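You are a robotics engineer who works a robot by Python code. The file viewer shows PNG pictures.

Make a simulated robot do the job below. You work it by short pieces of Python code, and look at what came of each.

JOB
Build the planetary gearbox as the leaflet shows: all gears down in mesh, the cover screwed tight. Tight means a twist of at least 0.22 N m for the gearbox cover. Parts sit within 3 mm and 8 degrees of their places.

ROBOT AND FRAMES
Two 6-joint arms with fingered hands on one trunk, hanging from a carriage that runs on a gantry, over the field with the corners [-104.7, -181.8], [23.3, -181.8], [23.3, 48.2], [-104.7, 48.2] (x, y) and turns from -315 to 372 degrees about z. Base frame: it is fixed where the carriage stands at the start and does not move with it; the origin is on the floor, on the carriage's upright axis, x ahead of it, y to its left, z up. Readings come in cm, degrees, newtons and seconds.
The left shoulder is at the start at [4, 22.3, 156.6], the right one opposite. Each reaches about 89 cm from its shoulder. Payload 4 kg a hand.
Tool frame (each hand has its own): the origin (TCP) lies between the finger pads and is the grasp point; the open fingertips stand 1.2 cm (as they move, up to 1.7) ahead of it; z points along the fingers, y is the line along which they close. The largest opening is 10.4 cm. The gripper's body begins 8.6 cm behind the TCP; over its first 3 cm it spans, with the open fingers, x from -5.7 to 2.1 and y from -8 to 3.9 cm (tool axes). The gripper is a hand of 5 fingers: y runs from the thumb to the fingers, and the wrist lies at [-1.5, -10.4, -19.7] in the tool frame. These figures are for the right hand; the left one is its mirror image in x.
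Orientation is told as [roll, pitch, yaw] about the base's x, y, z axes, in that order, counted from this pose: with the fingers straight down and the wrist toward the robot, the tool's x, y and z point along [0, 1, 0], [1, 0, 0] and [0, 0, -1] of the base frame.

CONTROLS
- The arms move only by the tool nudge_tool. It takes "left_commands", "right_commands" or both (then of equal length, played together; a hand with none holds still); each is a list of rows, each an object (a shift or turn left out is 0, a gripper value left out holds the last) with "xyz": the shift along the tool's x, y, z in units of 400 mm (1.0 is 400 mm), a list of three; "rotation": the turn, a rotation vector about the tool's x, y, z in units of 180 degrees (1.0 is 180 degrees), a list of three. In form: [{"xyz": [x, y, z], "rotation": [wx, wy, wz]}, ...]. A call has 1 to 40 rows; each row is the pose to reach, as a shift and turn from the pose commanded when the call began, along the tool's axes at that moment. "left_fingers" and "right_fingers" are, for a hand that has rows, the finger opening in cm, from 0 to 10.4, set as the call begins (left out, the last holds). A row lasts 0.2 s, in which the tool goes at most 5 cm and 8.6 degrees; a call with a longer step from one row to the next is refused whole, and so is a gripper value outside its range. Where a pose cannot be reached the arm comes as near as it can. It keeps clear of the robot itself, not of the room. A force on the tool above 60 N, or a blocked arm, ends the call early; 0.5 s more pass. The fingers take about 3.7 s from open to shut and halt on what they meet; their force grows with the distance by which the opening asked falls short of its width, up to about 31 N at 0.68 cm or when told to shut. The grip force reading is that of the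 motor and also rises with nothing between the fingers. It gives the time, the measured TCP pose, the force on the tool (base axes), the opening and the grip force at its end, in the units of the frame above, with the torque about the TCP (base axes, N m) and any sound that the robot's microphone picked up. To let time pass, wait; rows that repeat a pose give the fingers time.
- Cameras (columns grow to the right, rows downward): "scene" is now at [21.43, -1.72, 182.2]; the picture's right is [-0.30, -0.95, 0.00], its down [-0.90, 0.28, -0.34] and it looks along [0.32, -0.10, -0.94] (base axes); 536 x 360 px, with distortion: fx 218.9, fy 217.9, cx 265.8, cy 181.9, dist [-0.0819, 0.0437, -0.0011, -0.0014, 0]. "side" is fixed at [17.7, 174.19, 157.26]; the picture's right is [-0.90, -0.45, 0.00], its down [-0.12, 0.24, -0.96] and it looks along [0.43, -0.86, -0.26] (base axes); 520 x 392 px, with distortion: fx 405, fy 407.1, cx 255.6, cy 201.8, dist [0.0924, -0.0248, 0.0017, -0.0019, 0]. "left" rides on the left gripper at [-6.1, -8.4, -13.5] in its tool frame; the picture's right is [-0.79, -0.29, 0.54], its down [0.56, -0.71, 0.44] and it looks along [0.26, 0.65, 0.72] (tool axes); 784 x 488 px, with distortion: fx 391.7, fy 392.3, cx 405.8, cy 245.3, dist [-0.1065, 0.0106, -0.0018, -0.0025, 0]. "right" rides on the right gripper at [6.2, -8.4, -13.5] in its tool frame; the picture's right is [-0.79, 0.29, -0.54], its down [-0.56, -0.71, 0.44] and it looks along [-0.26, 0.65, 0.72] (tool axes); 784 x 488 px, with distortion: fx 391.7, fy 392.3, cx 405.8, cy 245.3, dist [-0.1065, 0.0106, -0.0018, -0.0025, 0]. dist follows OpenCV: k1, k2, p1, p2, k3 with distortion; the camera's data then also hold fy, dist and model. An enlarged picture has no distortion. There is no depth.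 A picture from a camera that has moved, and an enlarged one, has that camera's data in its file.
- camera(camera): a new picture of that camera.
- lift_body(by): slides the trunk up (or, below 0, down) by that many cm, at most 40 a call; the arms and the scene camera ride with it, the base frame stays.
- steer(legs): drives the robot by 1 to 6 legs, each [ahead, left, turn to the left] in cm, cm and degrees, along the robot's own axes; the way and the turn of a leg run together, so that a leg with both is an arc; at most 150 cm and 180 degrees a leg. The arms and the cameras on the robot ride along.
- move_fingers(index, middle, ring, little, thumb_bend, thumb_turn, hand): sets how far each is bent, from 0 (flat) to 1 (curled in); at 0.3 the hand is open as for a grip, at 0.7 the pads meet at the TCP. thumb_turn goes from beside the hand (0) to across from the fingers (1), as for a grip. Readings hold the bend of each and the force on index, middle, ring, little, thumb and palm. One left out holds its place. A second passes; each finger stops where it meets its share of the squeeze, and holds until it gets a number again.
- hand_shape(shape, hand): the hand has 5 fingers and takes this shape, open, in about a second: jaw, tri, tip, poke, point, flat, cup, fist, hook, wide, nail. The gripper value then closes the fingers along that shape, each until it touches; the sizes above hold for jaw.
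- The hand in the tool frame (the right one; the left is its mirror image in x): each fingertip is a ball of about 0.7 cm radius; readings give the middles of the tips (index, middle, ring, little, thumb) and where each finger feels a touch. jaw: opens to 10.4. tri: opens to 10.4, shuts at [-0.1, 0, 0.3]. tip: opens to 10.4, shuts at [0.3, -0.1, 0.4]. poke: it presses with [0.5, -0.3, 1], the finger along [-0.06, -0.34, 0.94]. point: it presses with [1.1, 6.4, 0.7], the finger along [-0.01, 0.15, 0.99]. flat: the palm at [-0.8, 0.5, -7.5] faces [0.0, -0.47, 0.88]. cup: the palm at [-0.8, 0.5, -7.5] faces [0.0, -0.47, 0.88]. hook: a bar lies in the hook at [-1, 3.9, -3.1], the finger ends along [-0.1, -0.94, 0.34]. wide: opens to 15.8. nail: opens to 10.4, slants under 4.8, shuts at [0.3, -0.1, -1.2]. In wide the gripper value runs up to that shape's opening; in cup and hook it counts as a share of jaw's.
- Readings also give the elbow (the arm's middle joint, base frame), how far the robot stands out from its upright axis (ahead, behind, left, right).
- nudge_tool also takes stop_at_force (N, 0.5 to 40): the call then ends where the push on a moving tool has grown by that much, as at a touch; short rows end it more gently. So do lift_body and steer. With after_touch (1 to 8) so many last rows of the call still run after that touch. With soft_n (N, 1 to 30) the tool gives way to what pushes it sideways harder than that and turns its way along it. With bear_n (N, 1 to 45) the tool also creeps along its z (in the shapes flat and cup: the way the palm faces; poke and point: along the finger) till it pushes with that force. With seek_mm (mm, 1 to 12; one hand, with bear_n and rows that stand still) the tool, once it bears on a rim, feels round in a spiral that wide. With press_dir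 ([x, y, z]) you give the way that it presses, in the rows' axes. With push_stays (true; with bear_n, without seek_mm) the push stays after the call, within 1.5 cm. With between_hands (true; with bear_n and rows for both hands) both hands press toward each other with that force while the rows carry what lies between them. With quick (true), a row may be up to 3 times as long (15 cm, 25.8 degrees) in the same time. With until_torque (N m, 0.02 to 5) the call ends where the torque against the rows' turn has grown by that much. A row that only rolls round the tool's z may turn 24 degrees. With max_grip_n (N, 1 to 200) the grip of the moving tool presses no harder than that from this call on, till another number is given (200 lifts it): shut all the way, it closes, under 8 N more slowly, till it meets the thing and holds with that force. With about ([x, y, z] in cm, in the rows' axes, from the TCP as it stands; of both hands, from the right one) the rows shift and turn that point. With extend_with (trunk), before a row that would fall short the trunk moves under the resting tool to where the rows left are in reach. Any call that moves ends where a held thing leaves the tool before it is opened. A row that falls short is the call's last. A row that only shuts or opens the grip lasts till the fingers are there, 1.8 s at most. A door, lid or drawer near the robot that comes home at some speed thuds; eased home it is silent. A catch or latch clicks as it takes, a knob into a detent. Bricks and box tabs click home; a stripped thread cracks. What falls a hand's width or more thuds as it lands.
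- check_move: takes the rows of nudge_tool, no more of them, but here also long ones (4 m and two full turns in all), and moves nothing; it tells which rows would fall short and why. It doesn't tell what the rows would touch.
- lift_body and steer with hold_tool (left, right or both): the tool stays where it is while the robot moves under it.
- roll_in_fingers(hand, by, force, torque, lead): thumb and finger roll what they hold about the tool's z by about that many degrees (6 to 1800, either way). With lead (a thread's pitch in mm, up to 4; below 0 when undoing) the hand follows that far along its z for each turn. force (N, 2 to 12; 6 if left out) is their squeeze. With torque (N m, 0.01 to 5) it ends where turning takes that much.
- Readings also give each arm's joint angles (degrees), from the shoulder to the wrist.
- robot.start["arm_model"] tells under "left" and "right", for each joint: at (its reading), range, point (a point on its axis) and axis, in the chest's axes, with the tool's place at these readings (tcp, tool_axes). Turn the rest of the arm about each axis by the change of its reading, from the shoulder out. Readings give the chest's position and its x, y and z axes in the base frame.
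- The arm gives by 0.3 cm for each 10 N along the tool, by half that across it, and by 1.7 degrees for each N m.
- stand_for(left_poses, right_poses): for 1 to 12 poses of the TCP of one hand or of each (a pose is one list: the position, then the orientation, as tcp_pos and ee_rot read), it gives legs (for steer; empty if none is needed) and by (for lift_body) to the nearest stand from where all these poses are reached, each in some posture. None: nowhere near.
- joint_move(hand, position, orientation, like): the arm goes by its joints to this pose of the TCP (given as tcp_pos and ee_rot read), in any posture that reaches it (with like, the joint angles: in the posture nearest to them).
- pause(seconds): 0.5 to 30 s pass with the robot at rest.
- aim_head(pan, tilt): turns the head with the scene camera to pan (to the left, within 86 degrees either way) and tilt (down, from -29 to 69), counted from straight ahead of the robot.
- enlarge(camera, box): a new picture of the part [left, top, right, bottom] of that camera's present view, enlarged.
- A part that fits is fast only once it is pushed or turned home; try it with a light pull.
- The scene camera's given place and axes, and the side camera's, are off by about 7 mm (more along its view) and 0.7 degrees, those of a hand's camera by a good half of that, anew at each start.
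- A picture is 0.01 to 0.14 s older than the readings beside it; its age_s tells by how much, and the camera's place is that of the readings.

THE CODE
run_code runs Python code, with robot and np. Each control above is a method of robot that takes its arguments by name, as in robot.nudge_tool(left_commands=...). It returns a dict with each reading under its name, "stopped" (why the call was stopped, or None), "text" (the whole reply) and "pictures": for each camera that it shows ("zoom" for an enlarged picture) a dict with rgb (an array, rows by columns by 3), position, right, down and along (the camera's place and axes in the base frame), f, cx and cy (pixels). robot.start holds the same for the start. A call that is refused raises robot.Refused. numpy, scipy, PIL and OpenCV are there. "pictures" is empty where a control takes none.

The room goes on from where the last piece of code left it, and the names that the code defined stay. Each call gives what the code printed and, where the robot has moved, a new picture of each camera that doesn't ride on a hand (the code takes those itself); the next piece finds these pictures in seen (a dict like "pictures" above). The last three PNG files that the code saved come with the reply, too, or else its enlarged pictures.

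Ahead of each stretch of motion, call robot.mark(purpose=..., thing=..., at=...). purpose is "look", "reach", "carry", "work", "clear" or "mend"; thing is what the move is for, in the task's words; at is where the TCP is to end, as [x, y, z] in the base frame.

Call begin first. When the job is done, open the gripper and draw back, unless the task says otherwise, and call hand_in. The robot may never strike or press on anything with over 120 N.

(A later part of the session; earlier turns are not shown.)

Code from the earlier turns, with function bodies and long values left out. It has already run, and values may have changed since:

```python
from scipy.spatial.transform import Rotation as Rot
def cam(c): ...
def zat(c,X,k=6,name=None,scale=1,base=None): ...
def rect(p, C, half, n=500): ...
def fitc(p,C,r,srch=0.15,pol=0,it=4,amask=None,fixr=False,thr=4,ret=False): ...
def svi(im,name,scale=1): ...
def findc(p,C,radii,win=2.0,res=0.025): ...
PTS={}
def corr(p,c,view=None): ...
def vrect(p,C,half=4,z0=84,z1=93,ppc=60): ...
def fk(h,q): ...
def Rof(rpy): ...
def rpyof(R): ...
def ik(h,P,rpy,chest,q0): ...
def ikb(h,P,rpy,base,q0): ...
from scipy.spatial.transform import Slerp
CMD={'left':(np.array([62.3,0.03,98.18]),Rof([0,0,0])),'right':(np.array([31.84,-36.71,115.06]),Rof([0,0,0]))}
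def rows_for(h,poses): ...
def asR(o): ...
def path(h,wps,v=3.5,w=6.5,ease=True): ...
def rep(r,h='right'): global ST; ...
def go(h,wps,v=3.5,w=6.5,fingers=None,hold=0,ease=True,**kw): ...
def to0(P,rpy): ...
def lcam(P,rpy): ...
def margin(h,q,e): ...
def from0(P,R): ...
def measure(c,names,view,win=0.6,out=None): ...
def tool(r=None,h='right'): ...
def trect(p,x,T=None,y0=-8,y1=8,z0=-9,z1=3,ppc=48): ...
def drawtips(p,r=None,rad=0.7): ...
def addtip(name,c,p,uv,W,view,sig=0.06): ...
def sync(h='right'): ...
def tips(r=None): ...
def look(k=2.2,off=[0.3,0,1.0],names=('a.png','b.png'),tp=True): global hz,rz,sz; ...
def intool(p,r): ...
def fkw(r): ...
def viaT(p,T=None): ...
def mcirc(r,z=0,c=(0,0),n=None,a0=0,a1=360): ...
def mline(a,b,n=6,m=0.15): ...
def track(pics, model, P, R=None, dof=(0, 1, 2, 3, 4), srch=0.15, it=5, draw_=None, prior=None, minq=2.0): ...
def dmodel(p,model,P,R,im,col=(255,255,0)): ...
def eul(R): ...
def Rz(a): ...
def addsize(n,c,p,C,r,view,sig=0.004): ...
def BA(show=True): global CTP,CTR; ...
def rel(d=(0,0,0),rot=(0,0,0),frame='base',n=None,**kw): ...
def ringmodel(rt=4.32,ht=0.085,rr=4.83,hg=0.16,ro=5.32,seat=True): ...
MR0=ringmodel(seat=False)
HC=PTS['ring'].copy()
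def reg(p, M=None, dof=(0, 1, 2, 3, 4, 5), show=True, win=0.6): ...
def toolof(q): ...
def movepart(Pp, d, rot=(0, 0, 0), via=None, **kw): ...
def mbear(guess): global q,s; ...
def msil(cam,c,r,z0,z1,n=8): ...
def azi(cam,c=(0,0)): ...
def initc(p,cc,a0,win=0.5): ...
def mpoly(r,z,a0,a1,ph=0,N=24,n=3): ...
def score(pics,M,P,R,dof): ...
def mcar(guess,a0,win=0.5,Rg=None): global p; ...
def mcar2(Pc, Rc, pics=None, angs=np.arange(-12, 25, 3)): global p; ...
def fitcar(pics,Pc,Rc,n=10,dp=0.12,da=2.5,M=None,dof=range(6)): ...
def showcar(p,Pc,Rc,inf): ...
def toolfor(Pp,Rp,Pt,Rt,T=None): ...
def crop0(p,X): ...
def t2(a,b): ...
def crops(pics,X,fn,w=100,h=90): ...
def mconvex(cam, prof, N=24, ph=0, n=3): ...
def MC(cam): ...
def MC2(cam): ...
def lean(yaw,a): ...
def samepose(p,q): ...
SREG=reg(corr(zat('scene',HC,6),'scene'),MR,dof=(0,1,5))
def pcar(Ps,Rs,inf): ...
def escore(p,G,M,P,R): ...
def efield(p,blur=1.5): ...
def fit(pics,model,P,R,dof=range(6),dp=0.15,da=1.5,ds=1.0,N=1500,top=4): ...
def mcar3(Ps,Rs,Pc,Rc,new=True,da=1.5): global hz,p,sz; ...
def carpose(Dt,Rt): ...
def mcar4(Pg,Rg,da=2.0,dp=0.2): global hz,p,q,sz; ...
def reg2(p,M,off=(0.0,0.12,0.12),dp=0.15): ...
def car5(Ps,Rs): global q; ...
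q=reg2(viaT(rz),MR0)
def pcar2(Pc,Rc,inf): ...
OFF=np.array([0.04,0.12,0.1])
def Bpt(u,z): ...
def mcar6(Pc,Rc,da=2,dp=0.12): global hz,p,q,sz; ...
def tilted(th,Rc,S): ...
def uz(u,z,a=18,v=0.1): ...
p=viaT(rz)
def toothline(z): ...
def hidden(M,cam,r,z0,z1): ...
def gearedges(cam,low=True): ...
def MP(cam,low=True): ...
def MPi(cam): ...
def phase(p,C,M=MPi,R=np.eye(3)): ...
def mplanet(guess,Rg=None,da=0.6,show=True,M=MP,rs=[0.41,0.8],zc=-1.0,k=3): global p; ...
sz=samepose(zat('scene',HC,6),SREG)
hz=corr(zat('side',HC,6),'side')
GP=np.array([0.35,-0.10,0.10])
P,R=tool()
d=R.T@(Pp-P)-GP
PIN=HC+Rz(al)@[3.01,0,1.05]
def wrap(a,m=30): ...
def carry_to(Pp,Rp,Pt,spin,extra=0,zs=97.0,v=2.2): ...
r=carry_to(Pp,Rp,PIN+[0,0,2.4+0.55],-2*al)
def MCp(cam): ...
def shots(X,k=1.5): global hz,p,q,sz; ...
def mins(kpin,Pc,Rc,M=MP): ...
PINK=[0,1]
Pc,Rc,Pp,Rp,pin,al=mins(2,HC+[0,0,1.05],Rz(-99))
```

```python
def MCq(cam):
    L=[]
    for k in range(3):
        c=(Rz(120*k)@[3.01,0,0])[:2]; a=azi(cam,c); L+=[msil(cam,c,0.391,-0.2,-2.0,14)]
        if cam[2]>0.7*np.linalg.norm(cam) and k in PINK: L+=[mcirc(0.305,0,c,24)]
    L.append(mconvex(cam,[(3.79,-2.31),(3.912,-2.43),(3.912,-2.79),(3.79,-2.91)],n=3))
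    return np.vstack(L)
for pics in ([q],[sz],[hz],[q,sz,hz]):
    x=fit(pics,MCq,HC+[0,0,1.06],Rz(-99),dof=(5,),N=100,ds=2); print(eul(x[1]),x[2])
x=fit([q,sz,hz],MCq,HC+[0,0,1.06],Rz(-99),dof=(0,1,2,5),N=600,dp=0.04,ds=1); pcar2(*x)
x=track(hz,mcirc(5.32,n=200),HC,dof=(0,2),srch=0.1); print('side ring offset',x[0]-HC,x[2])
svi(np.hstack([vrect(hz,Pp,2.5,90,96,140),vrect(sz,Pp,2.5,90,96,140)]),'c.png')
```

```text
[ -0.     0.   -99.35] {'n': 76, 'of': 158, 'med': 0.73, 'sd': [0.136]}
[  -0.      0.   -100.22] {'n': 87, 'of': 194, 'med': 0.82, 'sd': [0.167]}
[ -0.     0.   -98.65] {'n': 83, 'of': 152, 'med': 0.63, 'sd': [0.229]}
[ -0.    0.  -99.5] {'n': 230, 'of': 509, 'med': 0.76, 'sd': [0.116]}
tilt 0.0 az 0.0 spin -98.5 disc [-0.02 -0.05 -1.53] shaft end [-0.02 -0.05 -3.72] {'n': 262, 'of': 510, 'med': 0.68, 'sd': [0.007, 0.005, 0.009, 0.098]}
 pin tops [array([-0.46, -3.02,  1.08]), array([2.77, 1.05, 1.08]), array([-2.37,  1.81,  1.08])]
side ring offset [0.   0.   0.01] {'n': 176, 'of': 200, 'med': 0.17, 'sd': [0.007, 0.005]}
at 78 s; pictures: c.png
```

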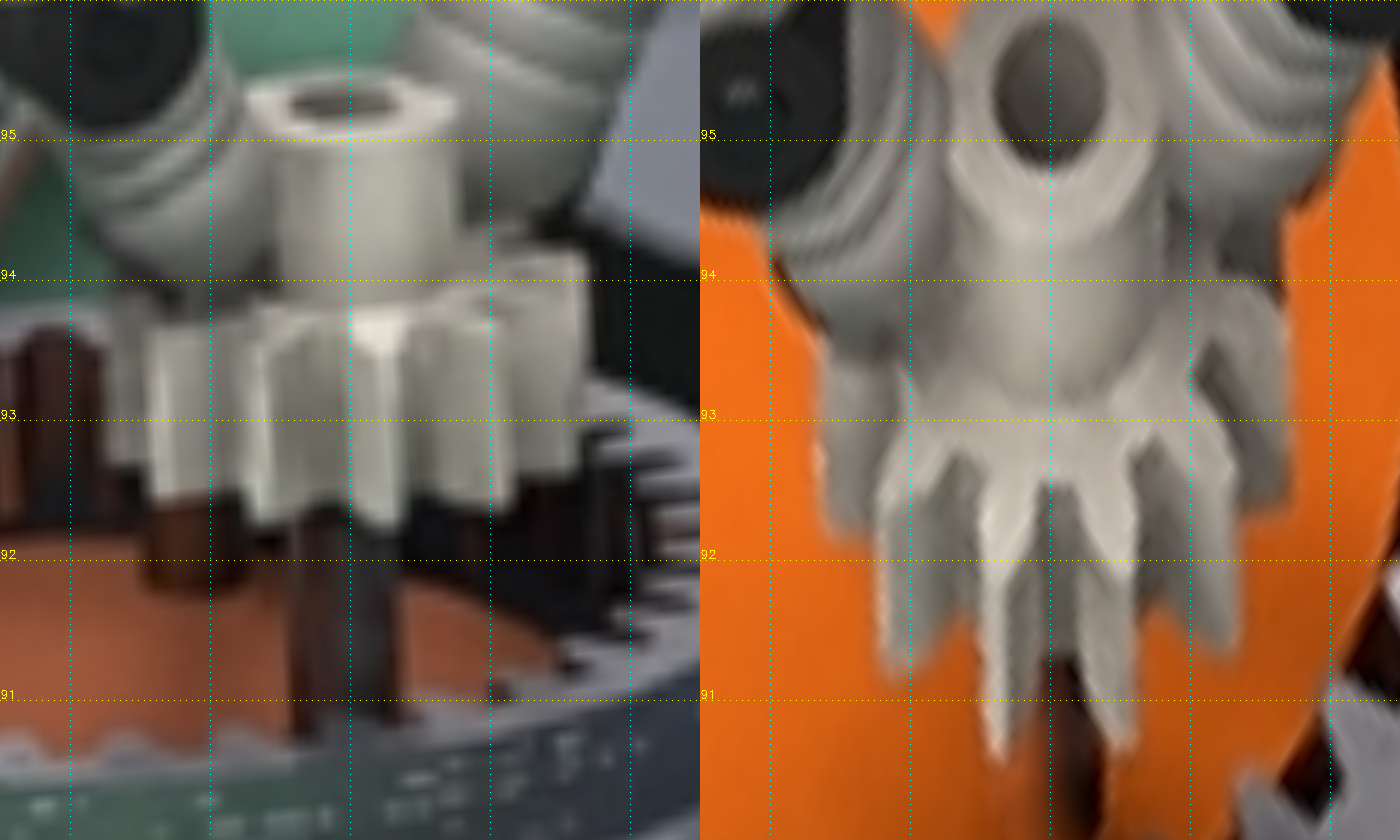

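```python
Pc0,Rc0=HC+[-0.02,-0.03,1.07],Rz(-98.8)
def mins(kpin,Pc,Rc,M=MP,refit=True):
    P,R=tool(); q2=shots(P+R@[0.4,-0.1,1.1]); Pv,Rv=toolof(q)
    if refit: Pc,Rc,inf=fit([q,sz,hz],MCq,Pc,Rc,dof=(0,1,2,5),dp=0.04,ds=2,N=600); pcar2(Pc,Rc,inf)
    C=findc(q2,Pv+Rv@[0.4,-0.1,0.1],[0.41,0.8],0.6); Pp,Rp,inf=fit(q2,M,C,Rz(phase(q2,C)),dp=0.06,da=1.5,ds=2,N=700)
    pin=Pc+Rc@Rz(120*kpin)@[3.01,0,0]; al=np.degrees(np.arctan2(*(pin-HC)[[1,0]]))
    print('hand only: bottom-pin',(Pp+Rp@[0,0,-2.4]-pin).round(3),eul(Rp),inf,'in tool',Rv.T@(Pp-Pv))
    Pp,Rp,inf=track([q2,sz,hz],M,Pp,Rp,dof=range(6),srch=0.08,it=3)
    print('all: bottom-pin',(Pp+Rp@[0,0,-2.4]-pin).round(3),eul(Rp),inf['n'],'top',Pp-HC,'alpha',al.round(1),'phase err',wrap(eul(Rp)[2]+2*al).round(1))
    im=q['rgb'].copy(); dmodel(q,MCq,Pc,Rc,im); svi(dmodel(q,M,Pp,Rp,im,(255,0,255)),'a.png',1.5)
    svi(np.hstack([vrect(hz,pin,2.5,90,96,110),vrect(sz,pin,2.5,89,95,110),vrect(q2,pin,2.5,89,95,110)]),'c.png')
    return Pc,Rc,Pp,Rp,pin,al
Bp=Pp+Rp@[0,0,-2.4]
movepart(Bp,[0.03,0.0,-0.3],[1.0,-0.2,-2.0])
_,_,Pp,Rp,pin,al=mins(2,Pc0,Rc0,refit=False)
```

```text
t 79.0 stop: None | pos [48.88, -24.24, 95.23] rot [0.3, -1.2, 27.0] cmd [ 48.83 -24.16  95.35] F [0.2, -2.0, -0.2] T [0.01, 0.05, 0.0] gap 1.19 grip 3.4 ff [2.8, 0.1, 0.0, 0.0, 2.9, 0.0]
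   ["right joints allow a turn about the tool's z of: [140.0, -90.0]"]
  ring [0.16 0.01 0.03] [0.03 0.04 0.06] {'n': 257, 'of': 310, 'med': 0.39, 'sd': [0.012, 0.005, 0.018, 0.149, 0.142, 0.062]}
hand only: bottom-pin [-0.06  0.01  0.15] [-0.28  0.1  16.59] {'n': 196, 'of': 250, 'med': 0.2, 'sd': [0.01, 0.002, 0.015, 0.112, 0.11, 0.096]} in tool [ 0.41 -0.17  0.15]
all: bottom-pin [-0.05  0.    0.16] [-0.36 -0.15 16.52] 508 top [-2.42  1.87  3.63] alpha 141.9 phase err 0.3
at 79 s; pictures: scene, side, a.png, c.png
```

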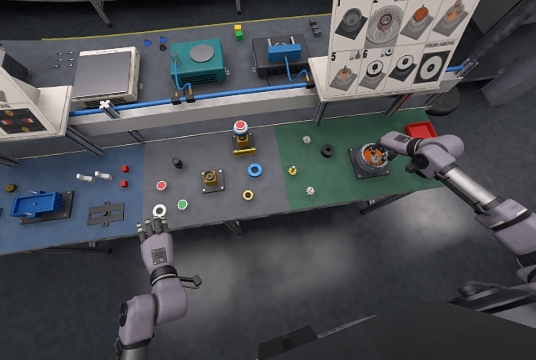

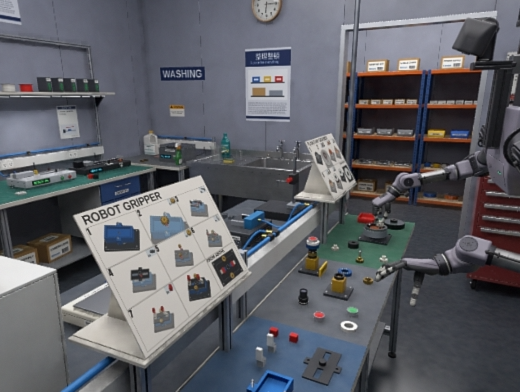

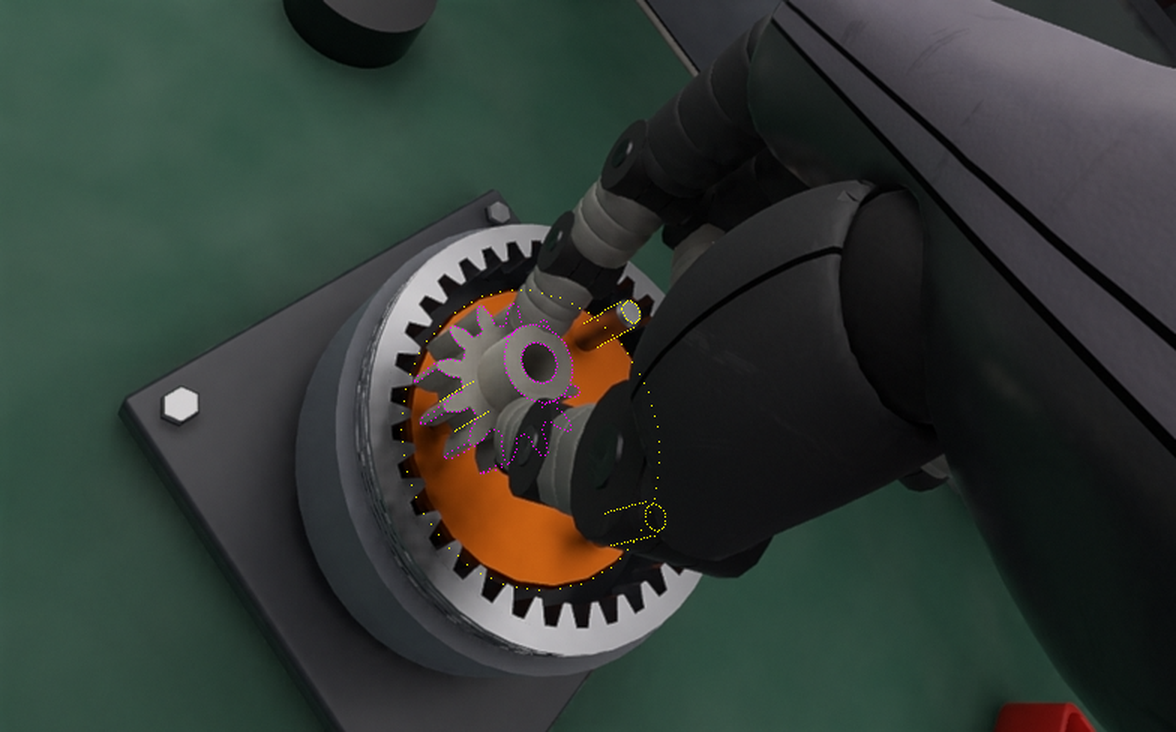

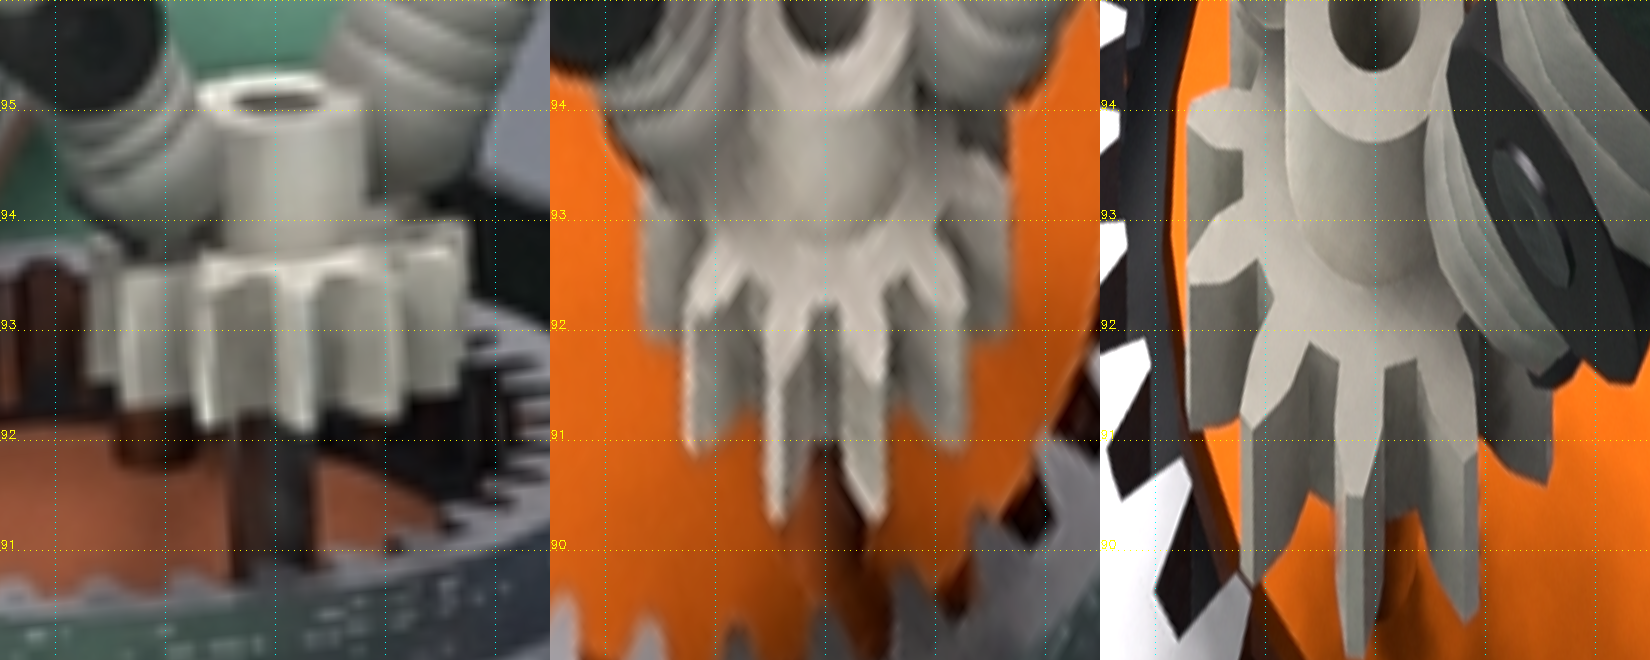

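```python
P,R=CMD['right']
r=go('right',[(P+[0.045,0,-0.1],None),(P+[0.045,0,-0.6],None)],v=0.15,ease=False); print(r.get('right_touch'))
_,_,Pp,Rp,pin,al=mins(2,Pc0,Rc0,refit=False)
```

```text
t 80.4 stop: None | pos [48.97, -24.09, 94.75] rot [0.2, -1.3, 27.1] cmd [ 48.88 -24.16  94.75] F [-0.3, 0.0, -0.2] T [-0.01, 0.06, 0.04] gap 1.19 grip 2.9 ff [2.8, 0.1, 0.0, 0.0, 3.2, 0.1]
   ["right joints allow a turn about the tool's z of: [140.0, -90.0]"]
[[0.74, 0.48, 0.41], None, None, None, [0.12, -1.07, 0.37]]
  ring [0.09 0.1  0.15] [ 0.07 -0.03  0.13] {'n': 254, 'of': 308, 'med': 0.37, 'sd': [0.011, 0.005, 0.015, 0.146, 0.151, 0.058]}
hand only: bottom-pin [ 0.05  0.1  -0.46] [ 1.    1.51 16.88] {'n': 200, 'of': 255, 'med': 0.2, 'sd': [0.009, 0.002, 0.014, 0.105, 0.102, 0.089]} in tool [ 0.39 -0.17  0.15]
all: bottom-pin [ 0.06  0.1  -0.46] [ 0.96  1.44 16.83] 483 top [-2.25  1.92  3.01] alpha 141.9 phase err 0.6
at 80 s; pictures: scene, side, a.png, c.png
```

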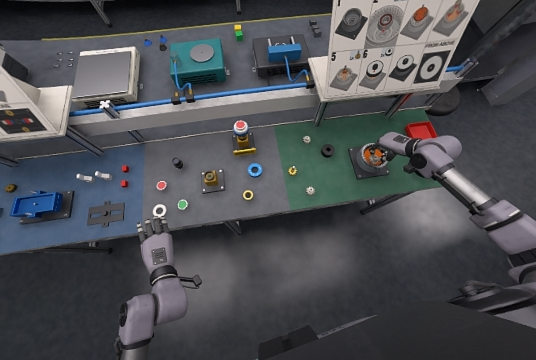

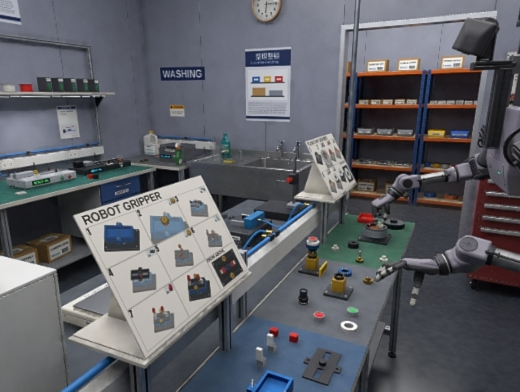

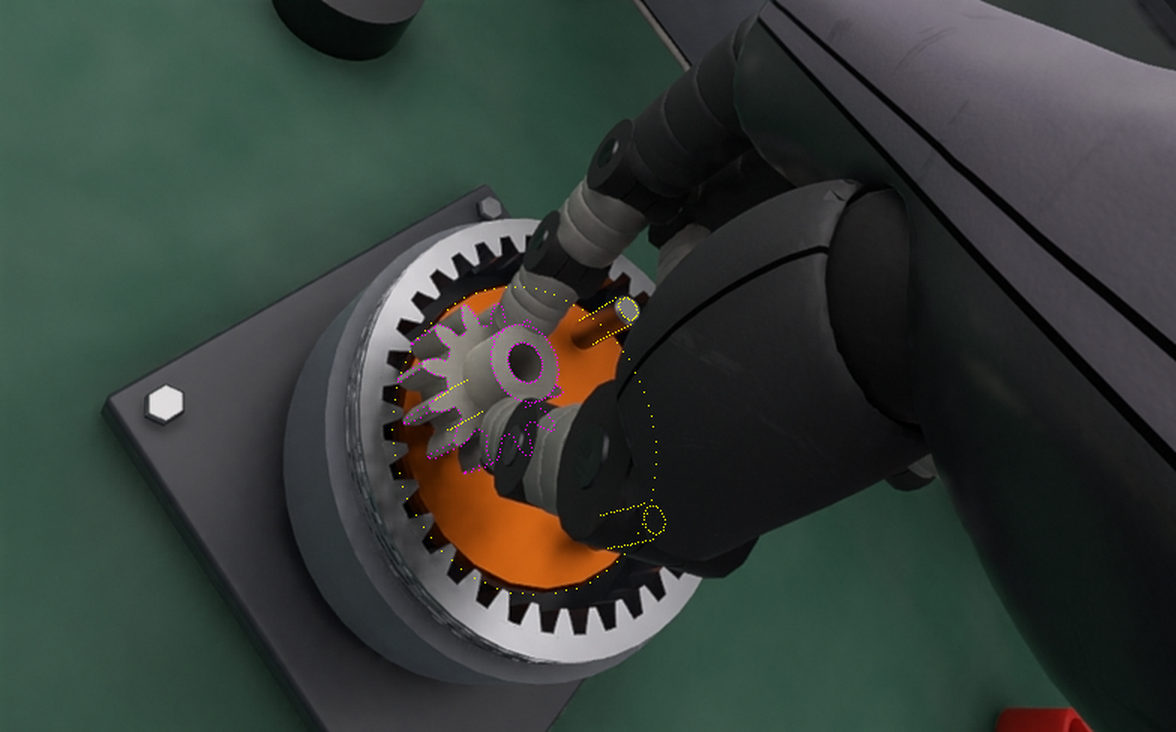

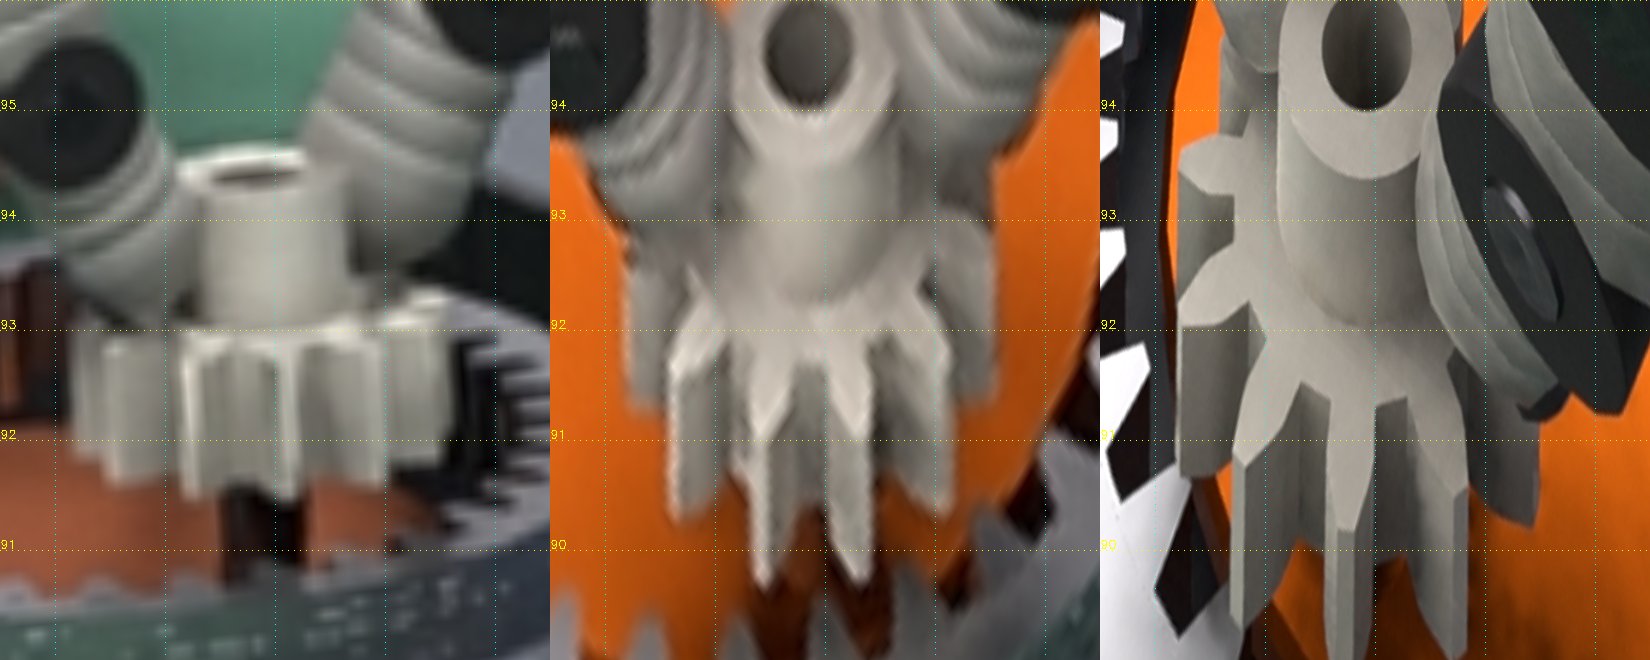

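```python
def mesh_err(Pp,Rp):
    B=Pp+Rp@[0,0,-2.2]-HC; a=np.degrees(np.arctan2(B[1],B[0])); e=wrap(eul(Rp)[2]+2*a); print('own alpha',a.round(1),'radius',np.hypot(*B[:2]).round(2),'mesh err',e.round(1),'bottom z',(Pp[2]-2.4-HC[2]).round(2)); return a,e
a,e=mesh_err(Pp,Rp)
movepart(Pp,[-0.05,0.02,-0.48],[0,0,-e],v=0.25)
_,_,Pp,Rp,pin,al=mins(2,Pc0,Rz(a-240),refit=False); a,e=mesh_err(Pp,Rp)
```

```text
own alpha 139.7 radius 3.02 mesh err -3.8 bottom z 0.61
t 81.2 stop: None | pos [48.86, -24.08, 94.33] rot [0.2, -1.2, 30.9] cmd [ 48.84 -24.11  94.27] F [-0.9, 0.0, -0.5] T [-0.03, 0.02, 0.05] gap 1.19 grip 3.3 ff [2.7, 0.0, 0.0, 0.0, 3.2, 0.0]
   ["right joints allow a turn about the tool's z of: [150.0, -90.0]"]
  ring [0.07 0.02 0.14] [ 0.03 -0.01  0.2 ] {'n': 240, 'of': 298, 'med': 0.35, 'sd': [0.01, 0.004, 0.014, 0.119, 0.15, 0.055]}
hand only: bottom-pin [-0.02  0.01 -0.87] [-1.56 -0.83 20.49] {'n': 198, 'of': 254, 'med': 0.18, 'sd': [0.009, 0.001, 0.013, 0.102, 0.096, 0.086]} in tool [ 0.41 -0.17  0.16]
all: bottom-pin [-0.01  0.01 -0.88] [-1.56 -0.88 20.46] 520 top [-2.36  2.    2.59] alpha 140.4 phase err 1.2
own alpha 140.2 radius 3.03 mesh err 0.9 bottom z 0.19
at 81 s; pictures: scene, side, a.png, c.png
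```

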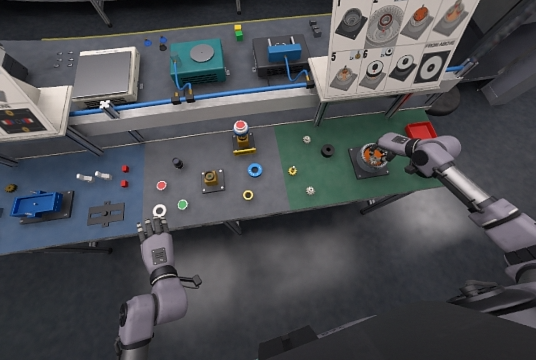

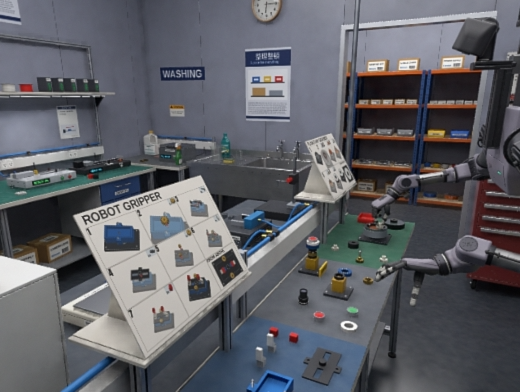

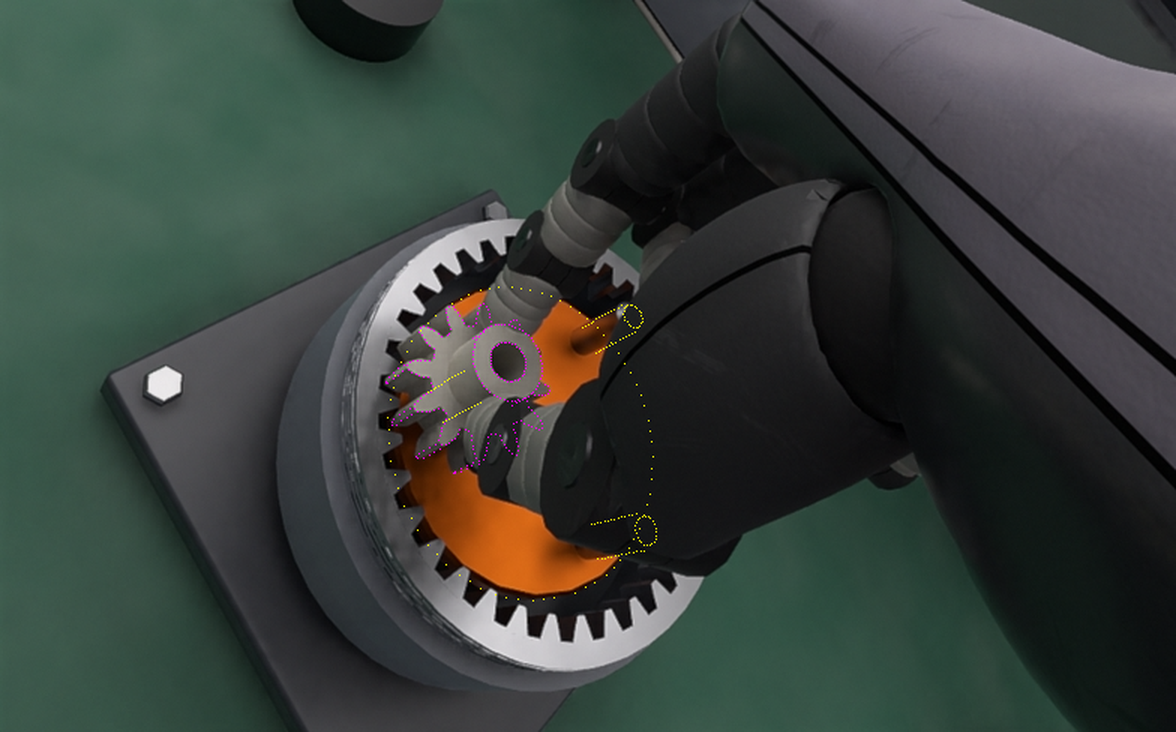

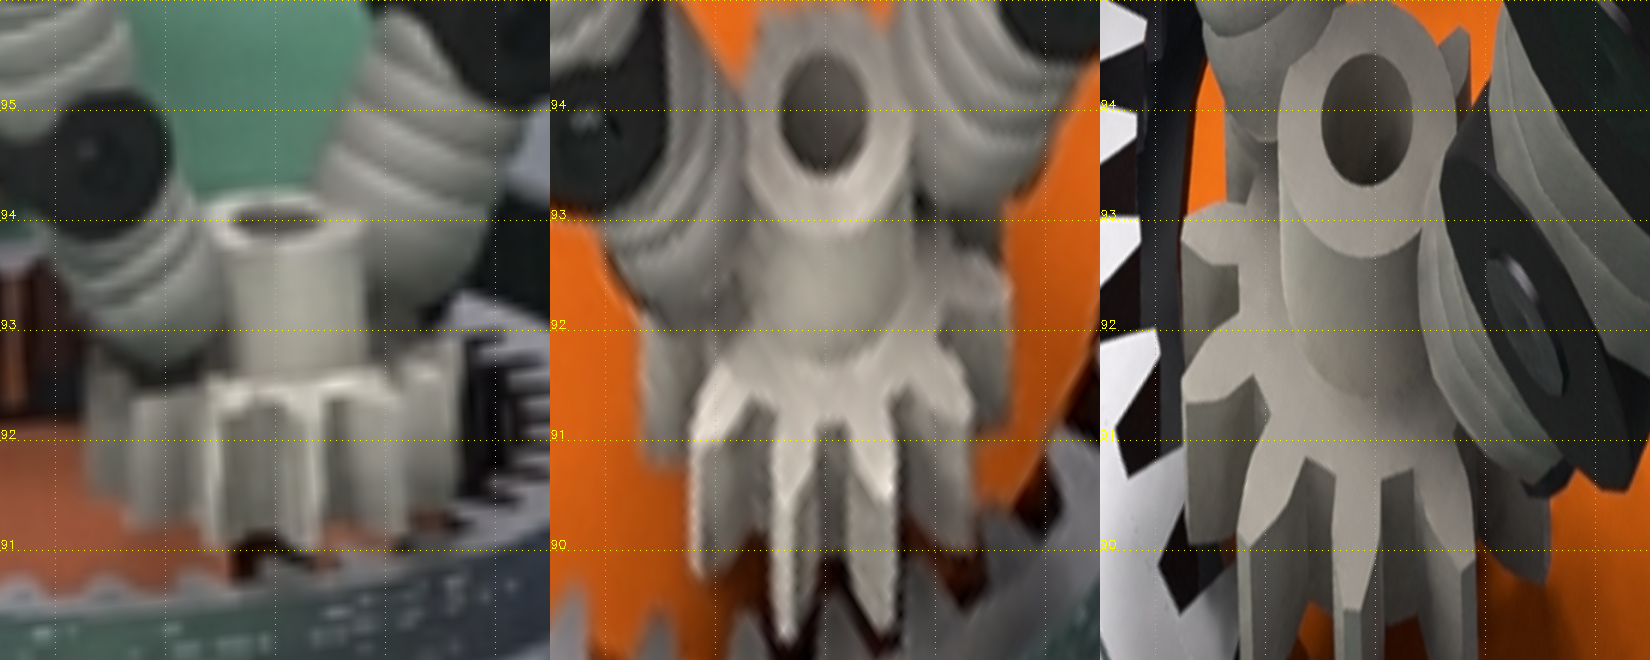

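```python
def down(dz,dxy=(0,0),F=5,v=0.2):
    P,R=CMD['right']; ps=path('right',[(P+[dxy[0],dxy[1],-dz],None)],v,ease=False)
    r=robot.nudge_tool(right_commands=rows_for('right',ps),stop_at_force=F); CMD['right']=ps[-1]
    if r['stopped']: CMD['right']=(np.r_[ps[-1][0][:2],r['right_tcp_pos'][2]],R)
    return rep(r)
down(1.56,(0.02,-0.03))
_,_,Pp,Rp,pin,al=mins(2,Pc0,Rz(a-240),refit=False); a,e=mesh_err(Pp,Rp)
```

```text
t 83.0 stop: None | pos [48.9, -24.15, 92.75] rot [0.2, -1.2, 30.9] cmd [ 48.86 -24.14  92.71] F [-2.8, 0.9, 3.0] T [-0.03, 0.02, 0.02] gap 1.2 grip 2.8 ff [3.3, 0.0, 0.0, 0.0, 5.6, 0.0]
   ["right joints allow a turn about the tool's z of: [160.0, -90.0]"]
  ring [0.05 0.1  0.02] [-0.09 -0.01  0.27] {'n': 233, 'of': 294, 'med': 0.38, 'sd': [0.009, 0.004, 0.011, 0.089, 0.139, 0.056]}
hand only: bottom-pin [ 0.03 -0.01 -2.29] [ 0.19 -0.19 20.45] {'n': 175, 'of': 239, 'med': 0.24, 'sd': [0.009, 0.001, 0.013, 0.115, 0.103, 0.096]} in tool [ 0.44 -0.17  0.12]
all: bottom-pin [ 0.05 -0.01 -2.31] [ 0.08 -0.3  20.35] 508 top [-2.3   1.88  1.16] alpha 140.9 phase err 2.1
own alpha 140.5 radius 2.96 mesh err 1.3 bottom z -1.24
at 83 s; pictures: scene, side, a.png, c.png
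```

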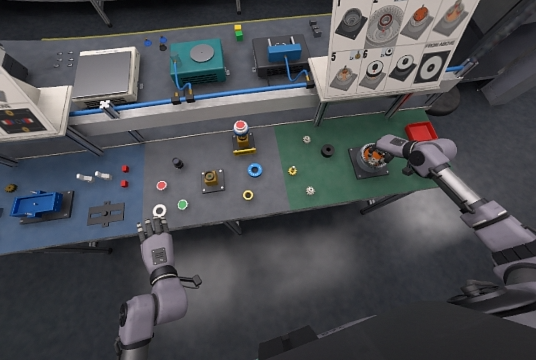

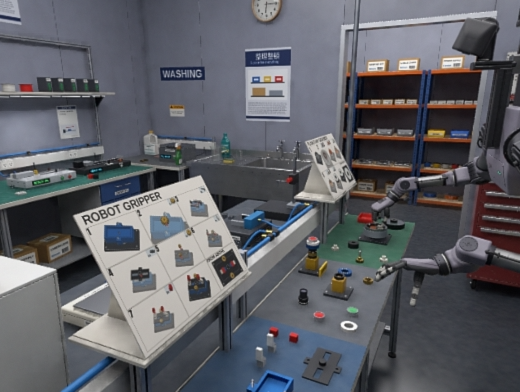

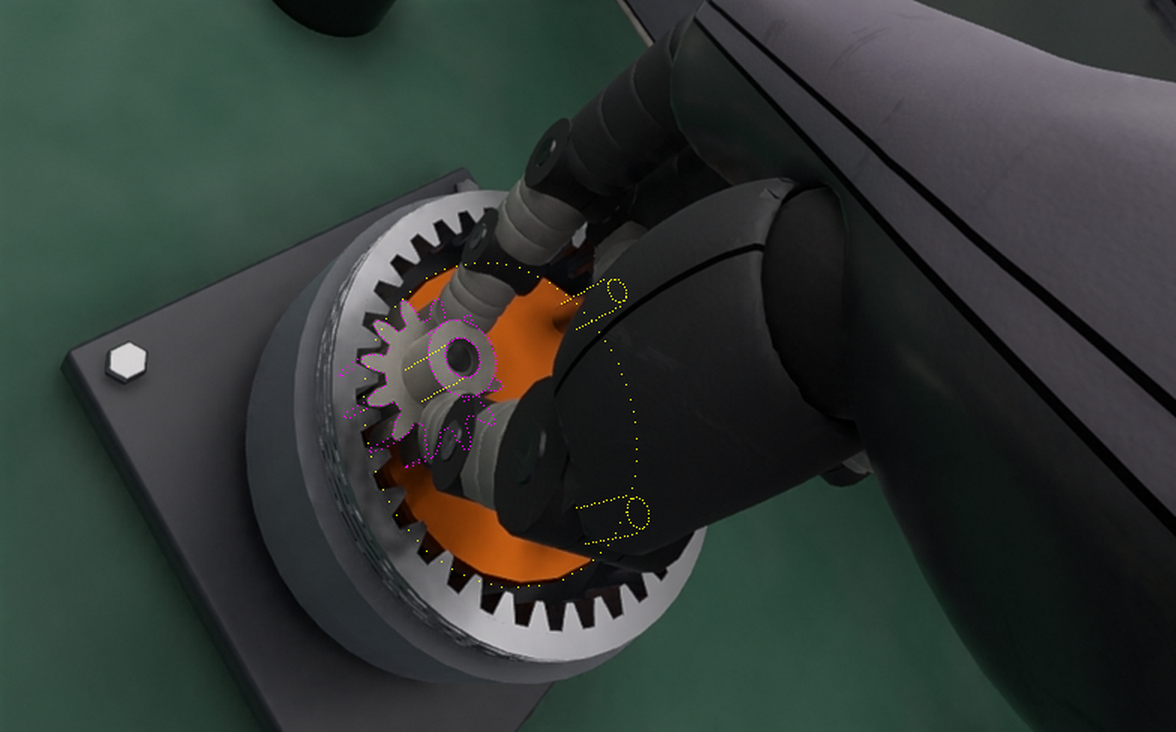

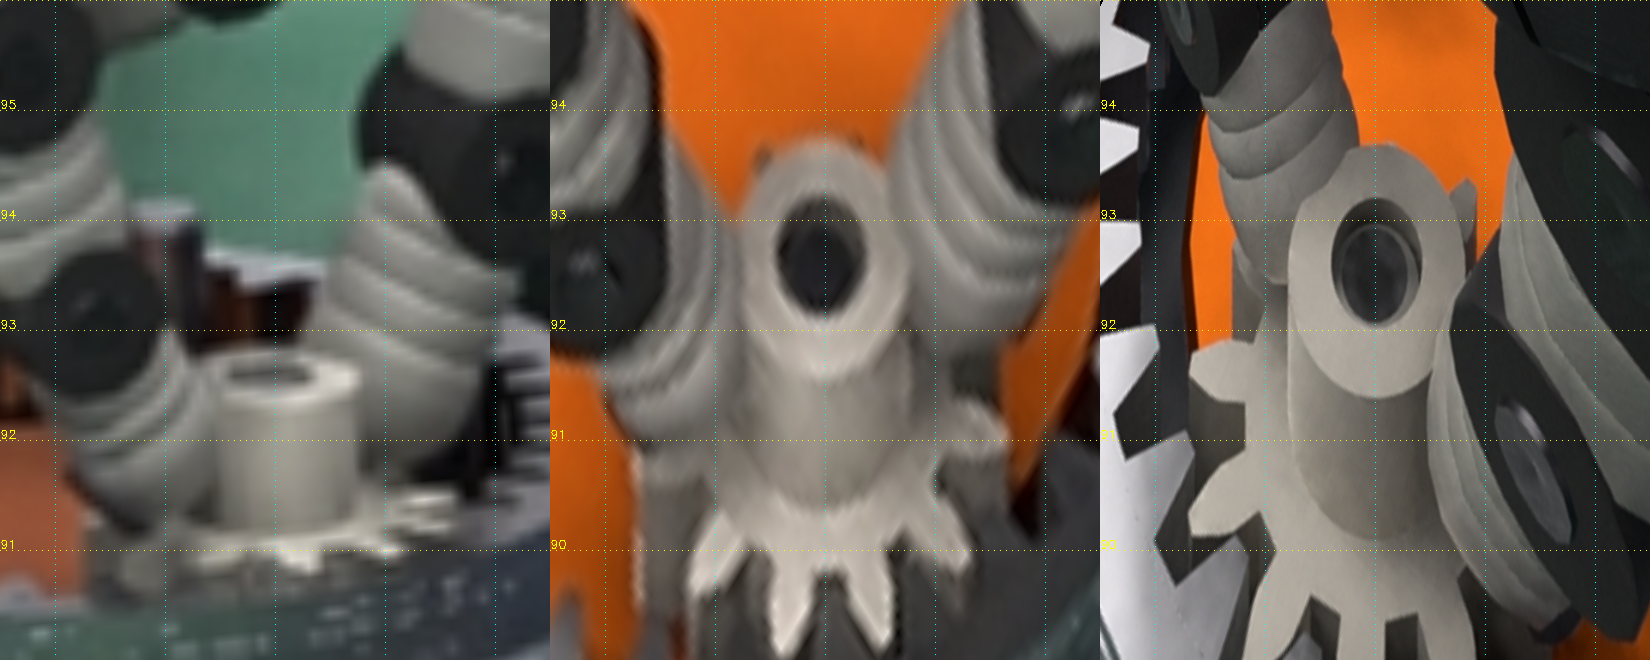

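```python
def release_and_reach(Tg,yaw,gap=2.5,thing='planet gear',old='planet gear',zs=96.0,hov=1.6,via=None):
    P,R=CMD['right']
    ps=[(P+[0,0,z],R) for z in (0.06,0.12,0.15,0.5,1.3)]
    RT=asR([0,0,yaw]); sl=Slerp([0,1],Rot.from_matrix([R,RT])); d=(Tg-P)*[1,1,0]; u=d/np.linalg.norm(d)
    wps=[(P*[1,1,0]+u*1.5+[0,0,zs],sl(0.08).as_matrix()),(Tg*[1,1,0]-u*3+[0,0,max(Tg[2]+hov+3.5,93.5)],sl(0.92).as_matrix()),(Tg+[0,0,hov],RT)]
    CMD['right']=ps[-1]; ps2=path('right',wps,2.8); CMD['right']=(P,R)
    c=robot.check_move(right_commands=rows_for('right',ps+ps2+[(Tg,RT)]))['text']
    if 'every row' not in c: print(c); return None
    robot.mark(purpose='clear',thing=old,at=ps[-1][0].tolist())
    r=robot.nudge_tool(right_commands=rows_for('right',ps),right_fingers=gap); CMD['right']=ps[-1]; rep(r)
    if r['stopped']: sync()
    robot.mark(purpose='reach',thing=thing,at=Tg.tolist())
    return go('right',wps,2.8)
GP=np.array([0.33,-0.12,0.08])
T=PTS['pl']+OFF-Rof([0,0,38])@GP
r=release_and_reach(T,38)
def state(placed,a0):
    global sz,hz,PINK
    sz=samepose(zat('scene',HC,6),SREG); hz=corr(zat('side',HC,6),'side'); out=[]
    for k in placed:
        C=findc(sz,HC+Rz(a0+120*k)@[3.01,0,1.16],[0.41,0.8],0.5); x=fit(sz,MPi,C,Rz(phase(sz,C)),dof=(0,1,5),dp=0.04,N=300); x=track([sz,hz],MPi,x[0],x[1],dof=(0,1,2,5),srch=0.08); print(k,x[0]-HC,eul(x[1]),x[2]['n'],end=' '); mesh_err(x[0],x[1]); out.append(x)
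    for k in range(3):
        if k not in placed:
            C=findc(sz,HC+Rz(a0+120*k)@[3.01,0,1.06],[0.305],0.5); C=fitc(sz,C,0.305,0.08,0)[0]-HC; print('pin',k,C,np.hypot(*C[:2]).round(2),np.degrees(np.arctan2(C[1],C[0])).round(1))
    svi(np.hstack([rect(sz,HC,5.8,720),crops([hz],HC+[0,0,1],None)]),'b.png'); return out
if r:
    Pp,Rp=mplanet(PTS['pl']+OFF); state([2],-99.5)
    PINK=[0,1]; Pc0,Rc0,inf=fit([sz,hz],MCq,HC+[0,0,1.07],Rz(-99.5),dof=(0,1,2,5),N=600,dp=0.03,ds=1); pcar2(Pc0,Rc0,inf)
```

```text
t 85.7 stop: None | pos [48.71, -24.12, 93.93] rot [0.2, -1.1, 30.9] cmd [ 48.86 -24.14  94.01] F [0.3, -1.3, -1.0] T [0.0, 0.0, 0.03] gap 2.76 grip 0.1 ff [0.0, 0.1, 0.0, 0.0, 0.0, 0.1]
   ["right joints allow a turn about the tool's z of: [150.0, -90.0]"]
t 88.6 stop: None | pos [42.08, 1.03, 88.84] rot [0.1, 0.0, 38.0] cmd [42.29  1.13 88.96] F [-0.2, -0.1, -0.2] T [0.04, 0.01, 0.01] gap 2.72 grip 0.2 ff [0.0, 0.0, 0.0, 0.1, 0.2, 0.1]
   ["right joints allow a turn about the tool's z of: [40.0, -80.0]"]
part [42.04  1.17 87.32] [-0.08  0.08  8.68] {'n': 229, 'of': 278, 'med': 0.17, 'sd': [0.008, 0.001, 0.013, 0.091, 0.081, 0.072]} in tool [0.13 0.06 1.53]
2 [-2.35  2.06  1.4 ] [-0.    0.   19.78] 311 own alpha 138.8 radius 3.13 mesh err -2.6 bottom z -1.0
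pin 0 [-0.54 -2.98  1.06] 3.02 -100.2
pin 1 [2.86 0.97 1.06] 3.02 18.8
tilt 0.0 az 0.0 spin -100.3 disc [-0.  -0.  -1.5] shaft end [-0.   -0.   -3.69] {'n': 160, 'of': 307, 'med': 0.62, 'sd': [0.011, 0.019, 0.024, 0.197]}
 pin tops [array([-0.54, -2.95,  1.11]), array([2.82, 1.01, 1.11]), array([-2.29,  1.94,  1.11])]
at 89 s; pictures: scene, side, a.png, b.png
```

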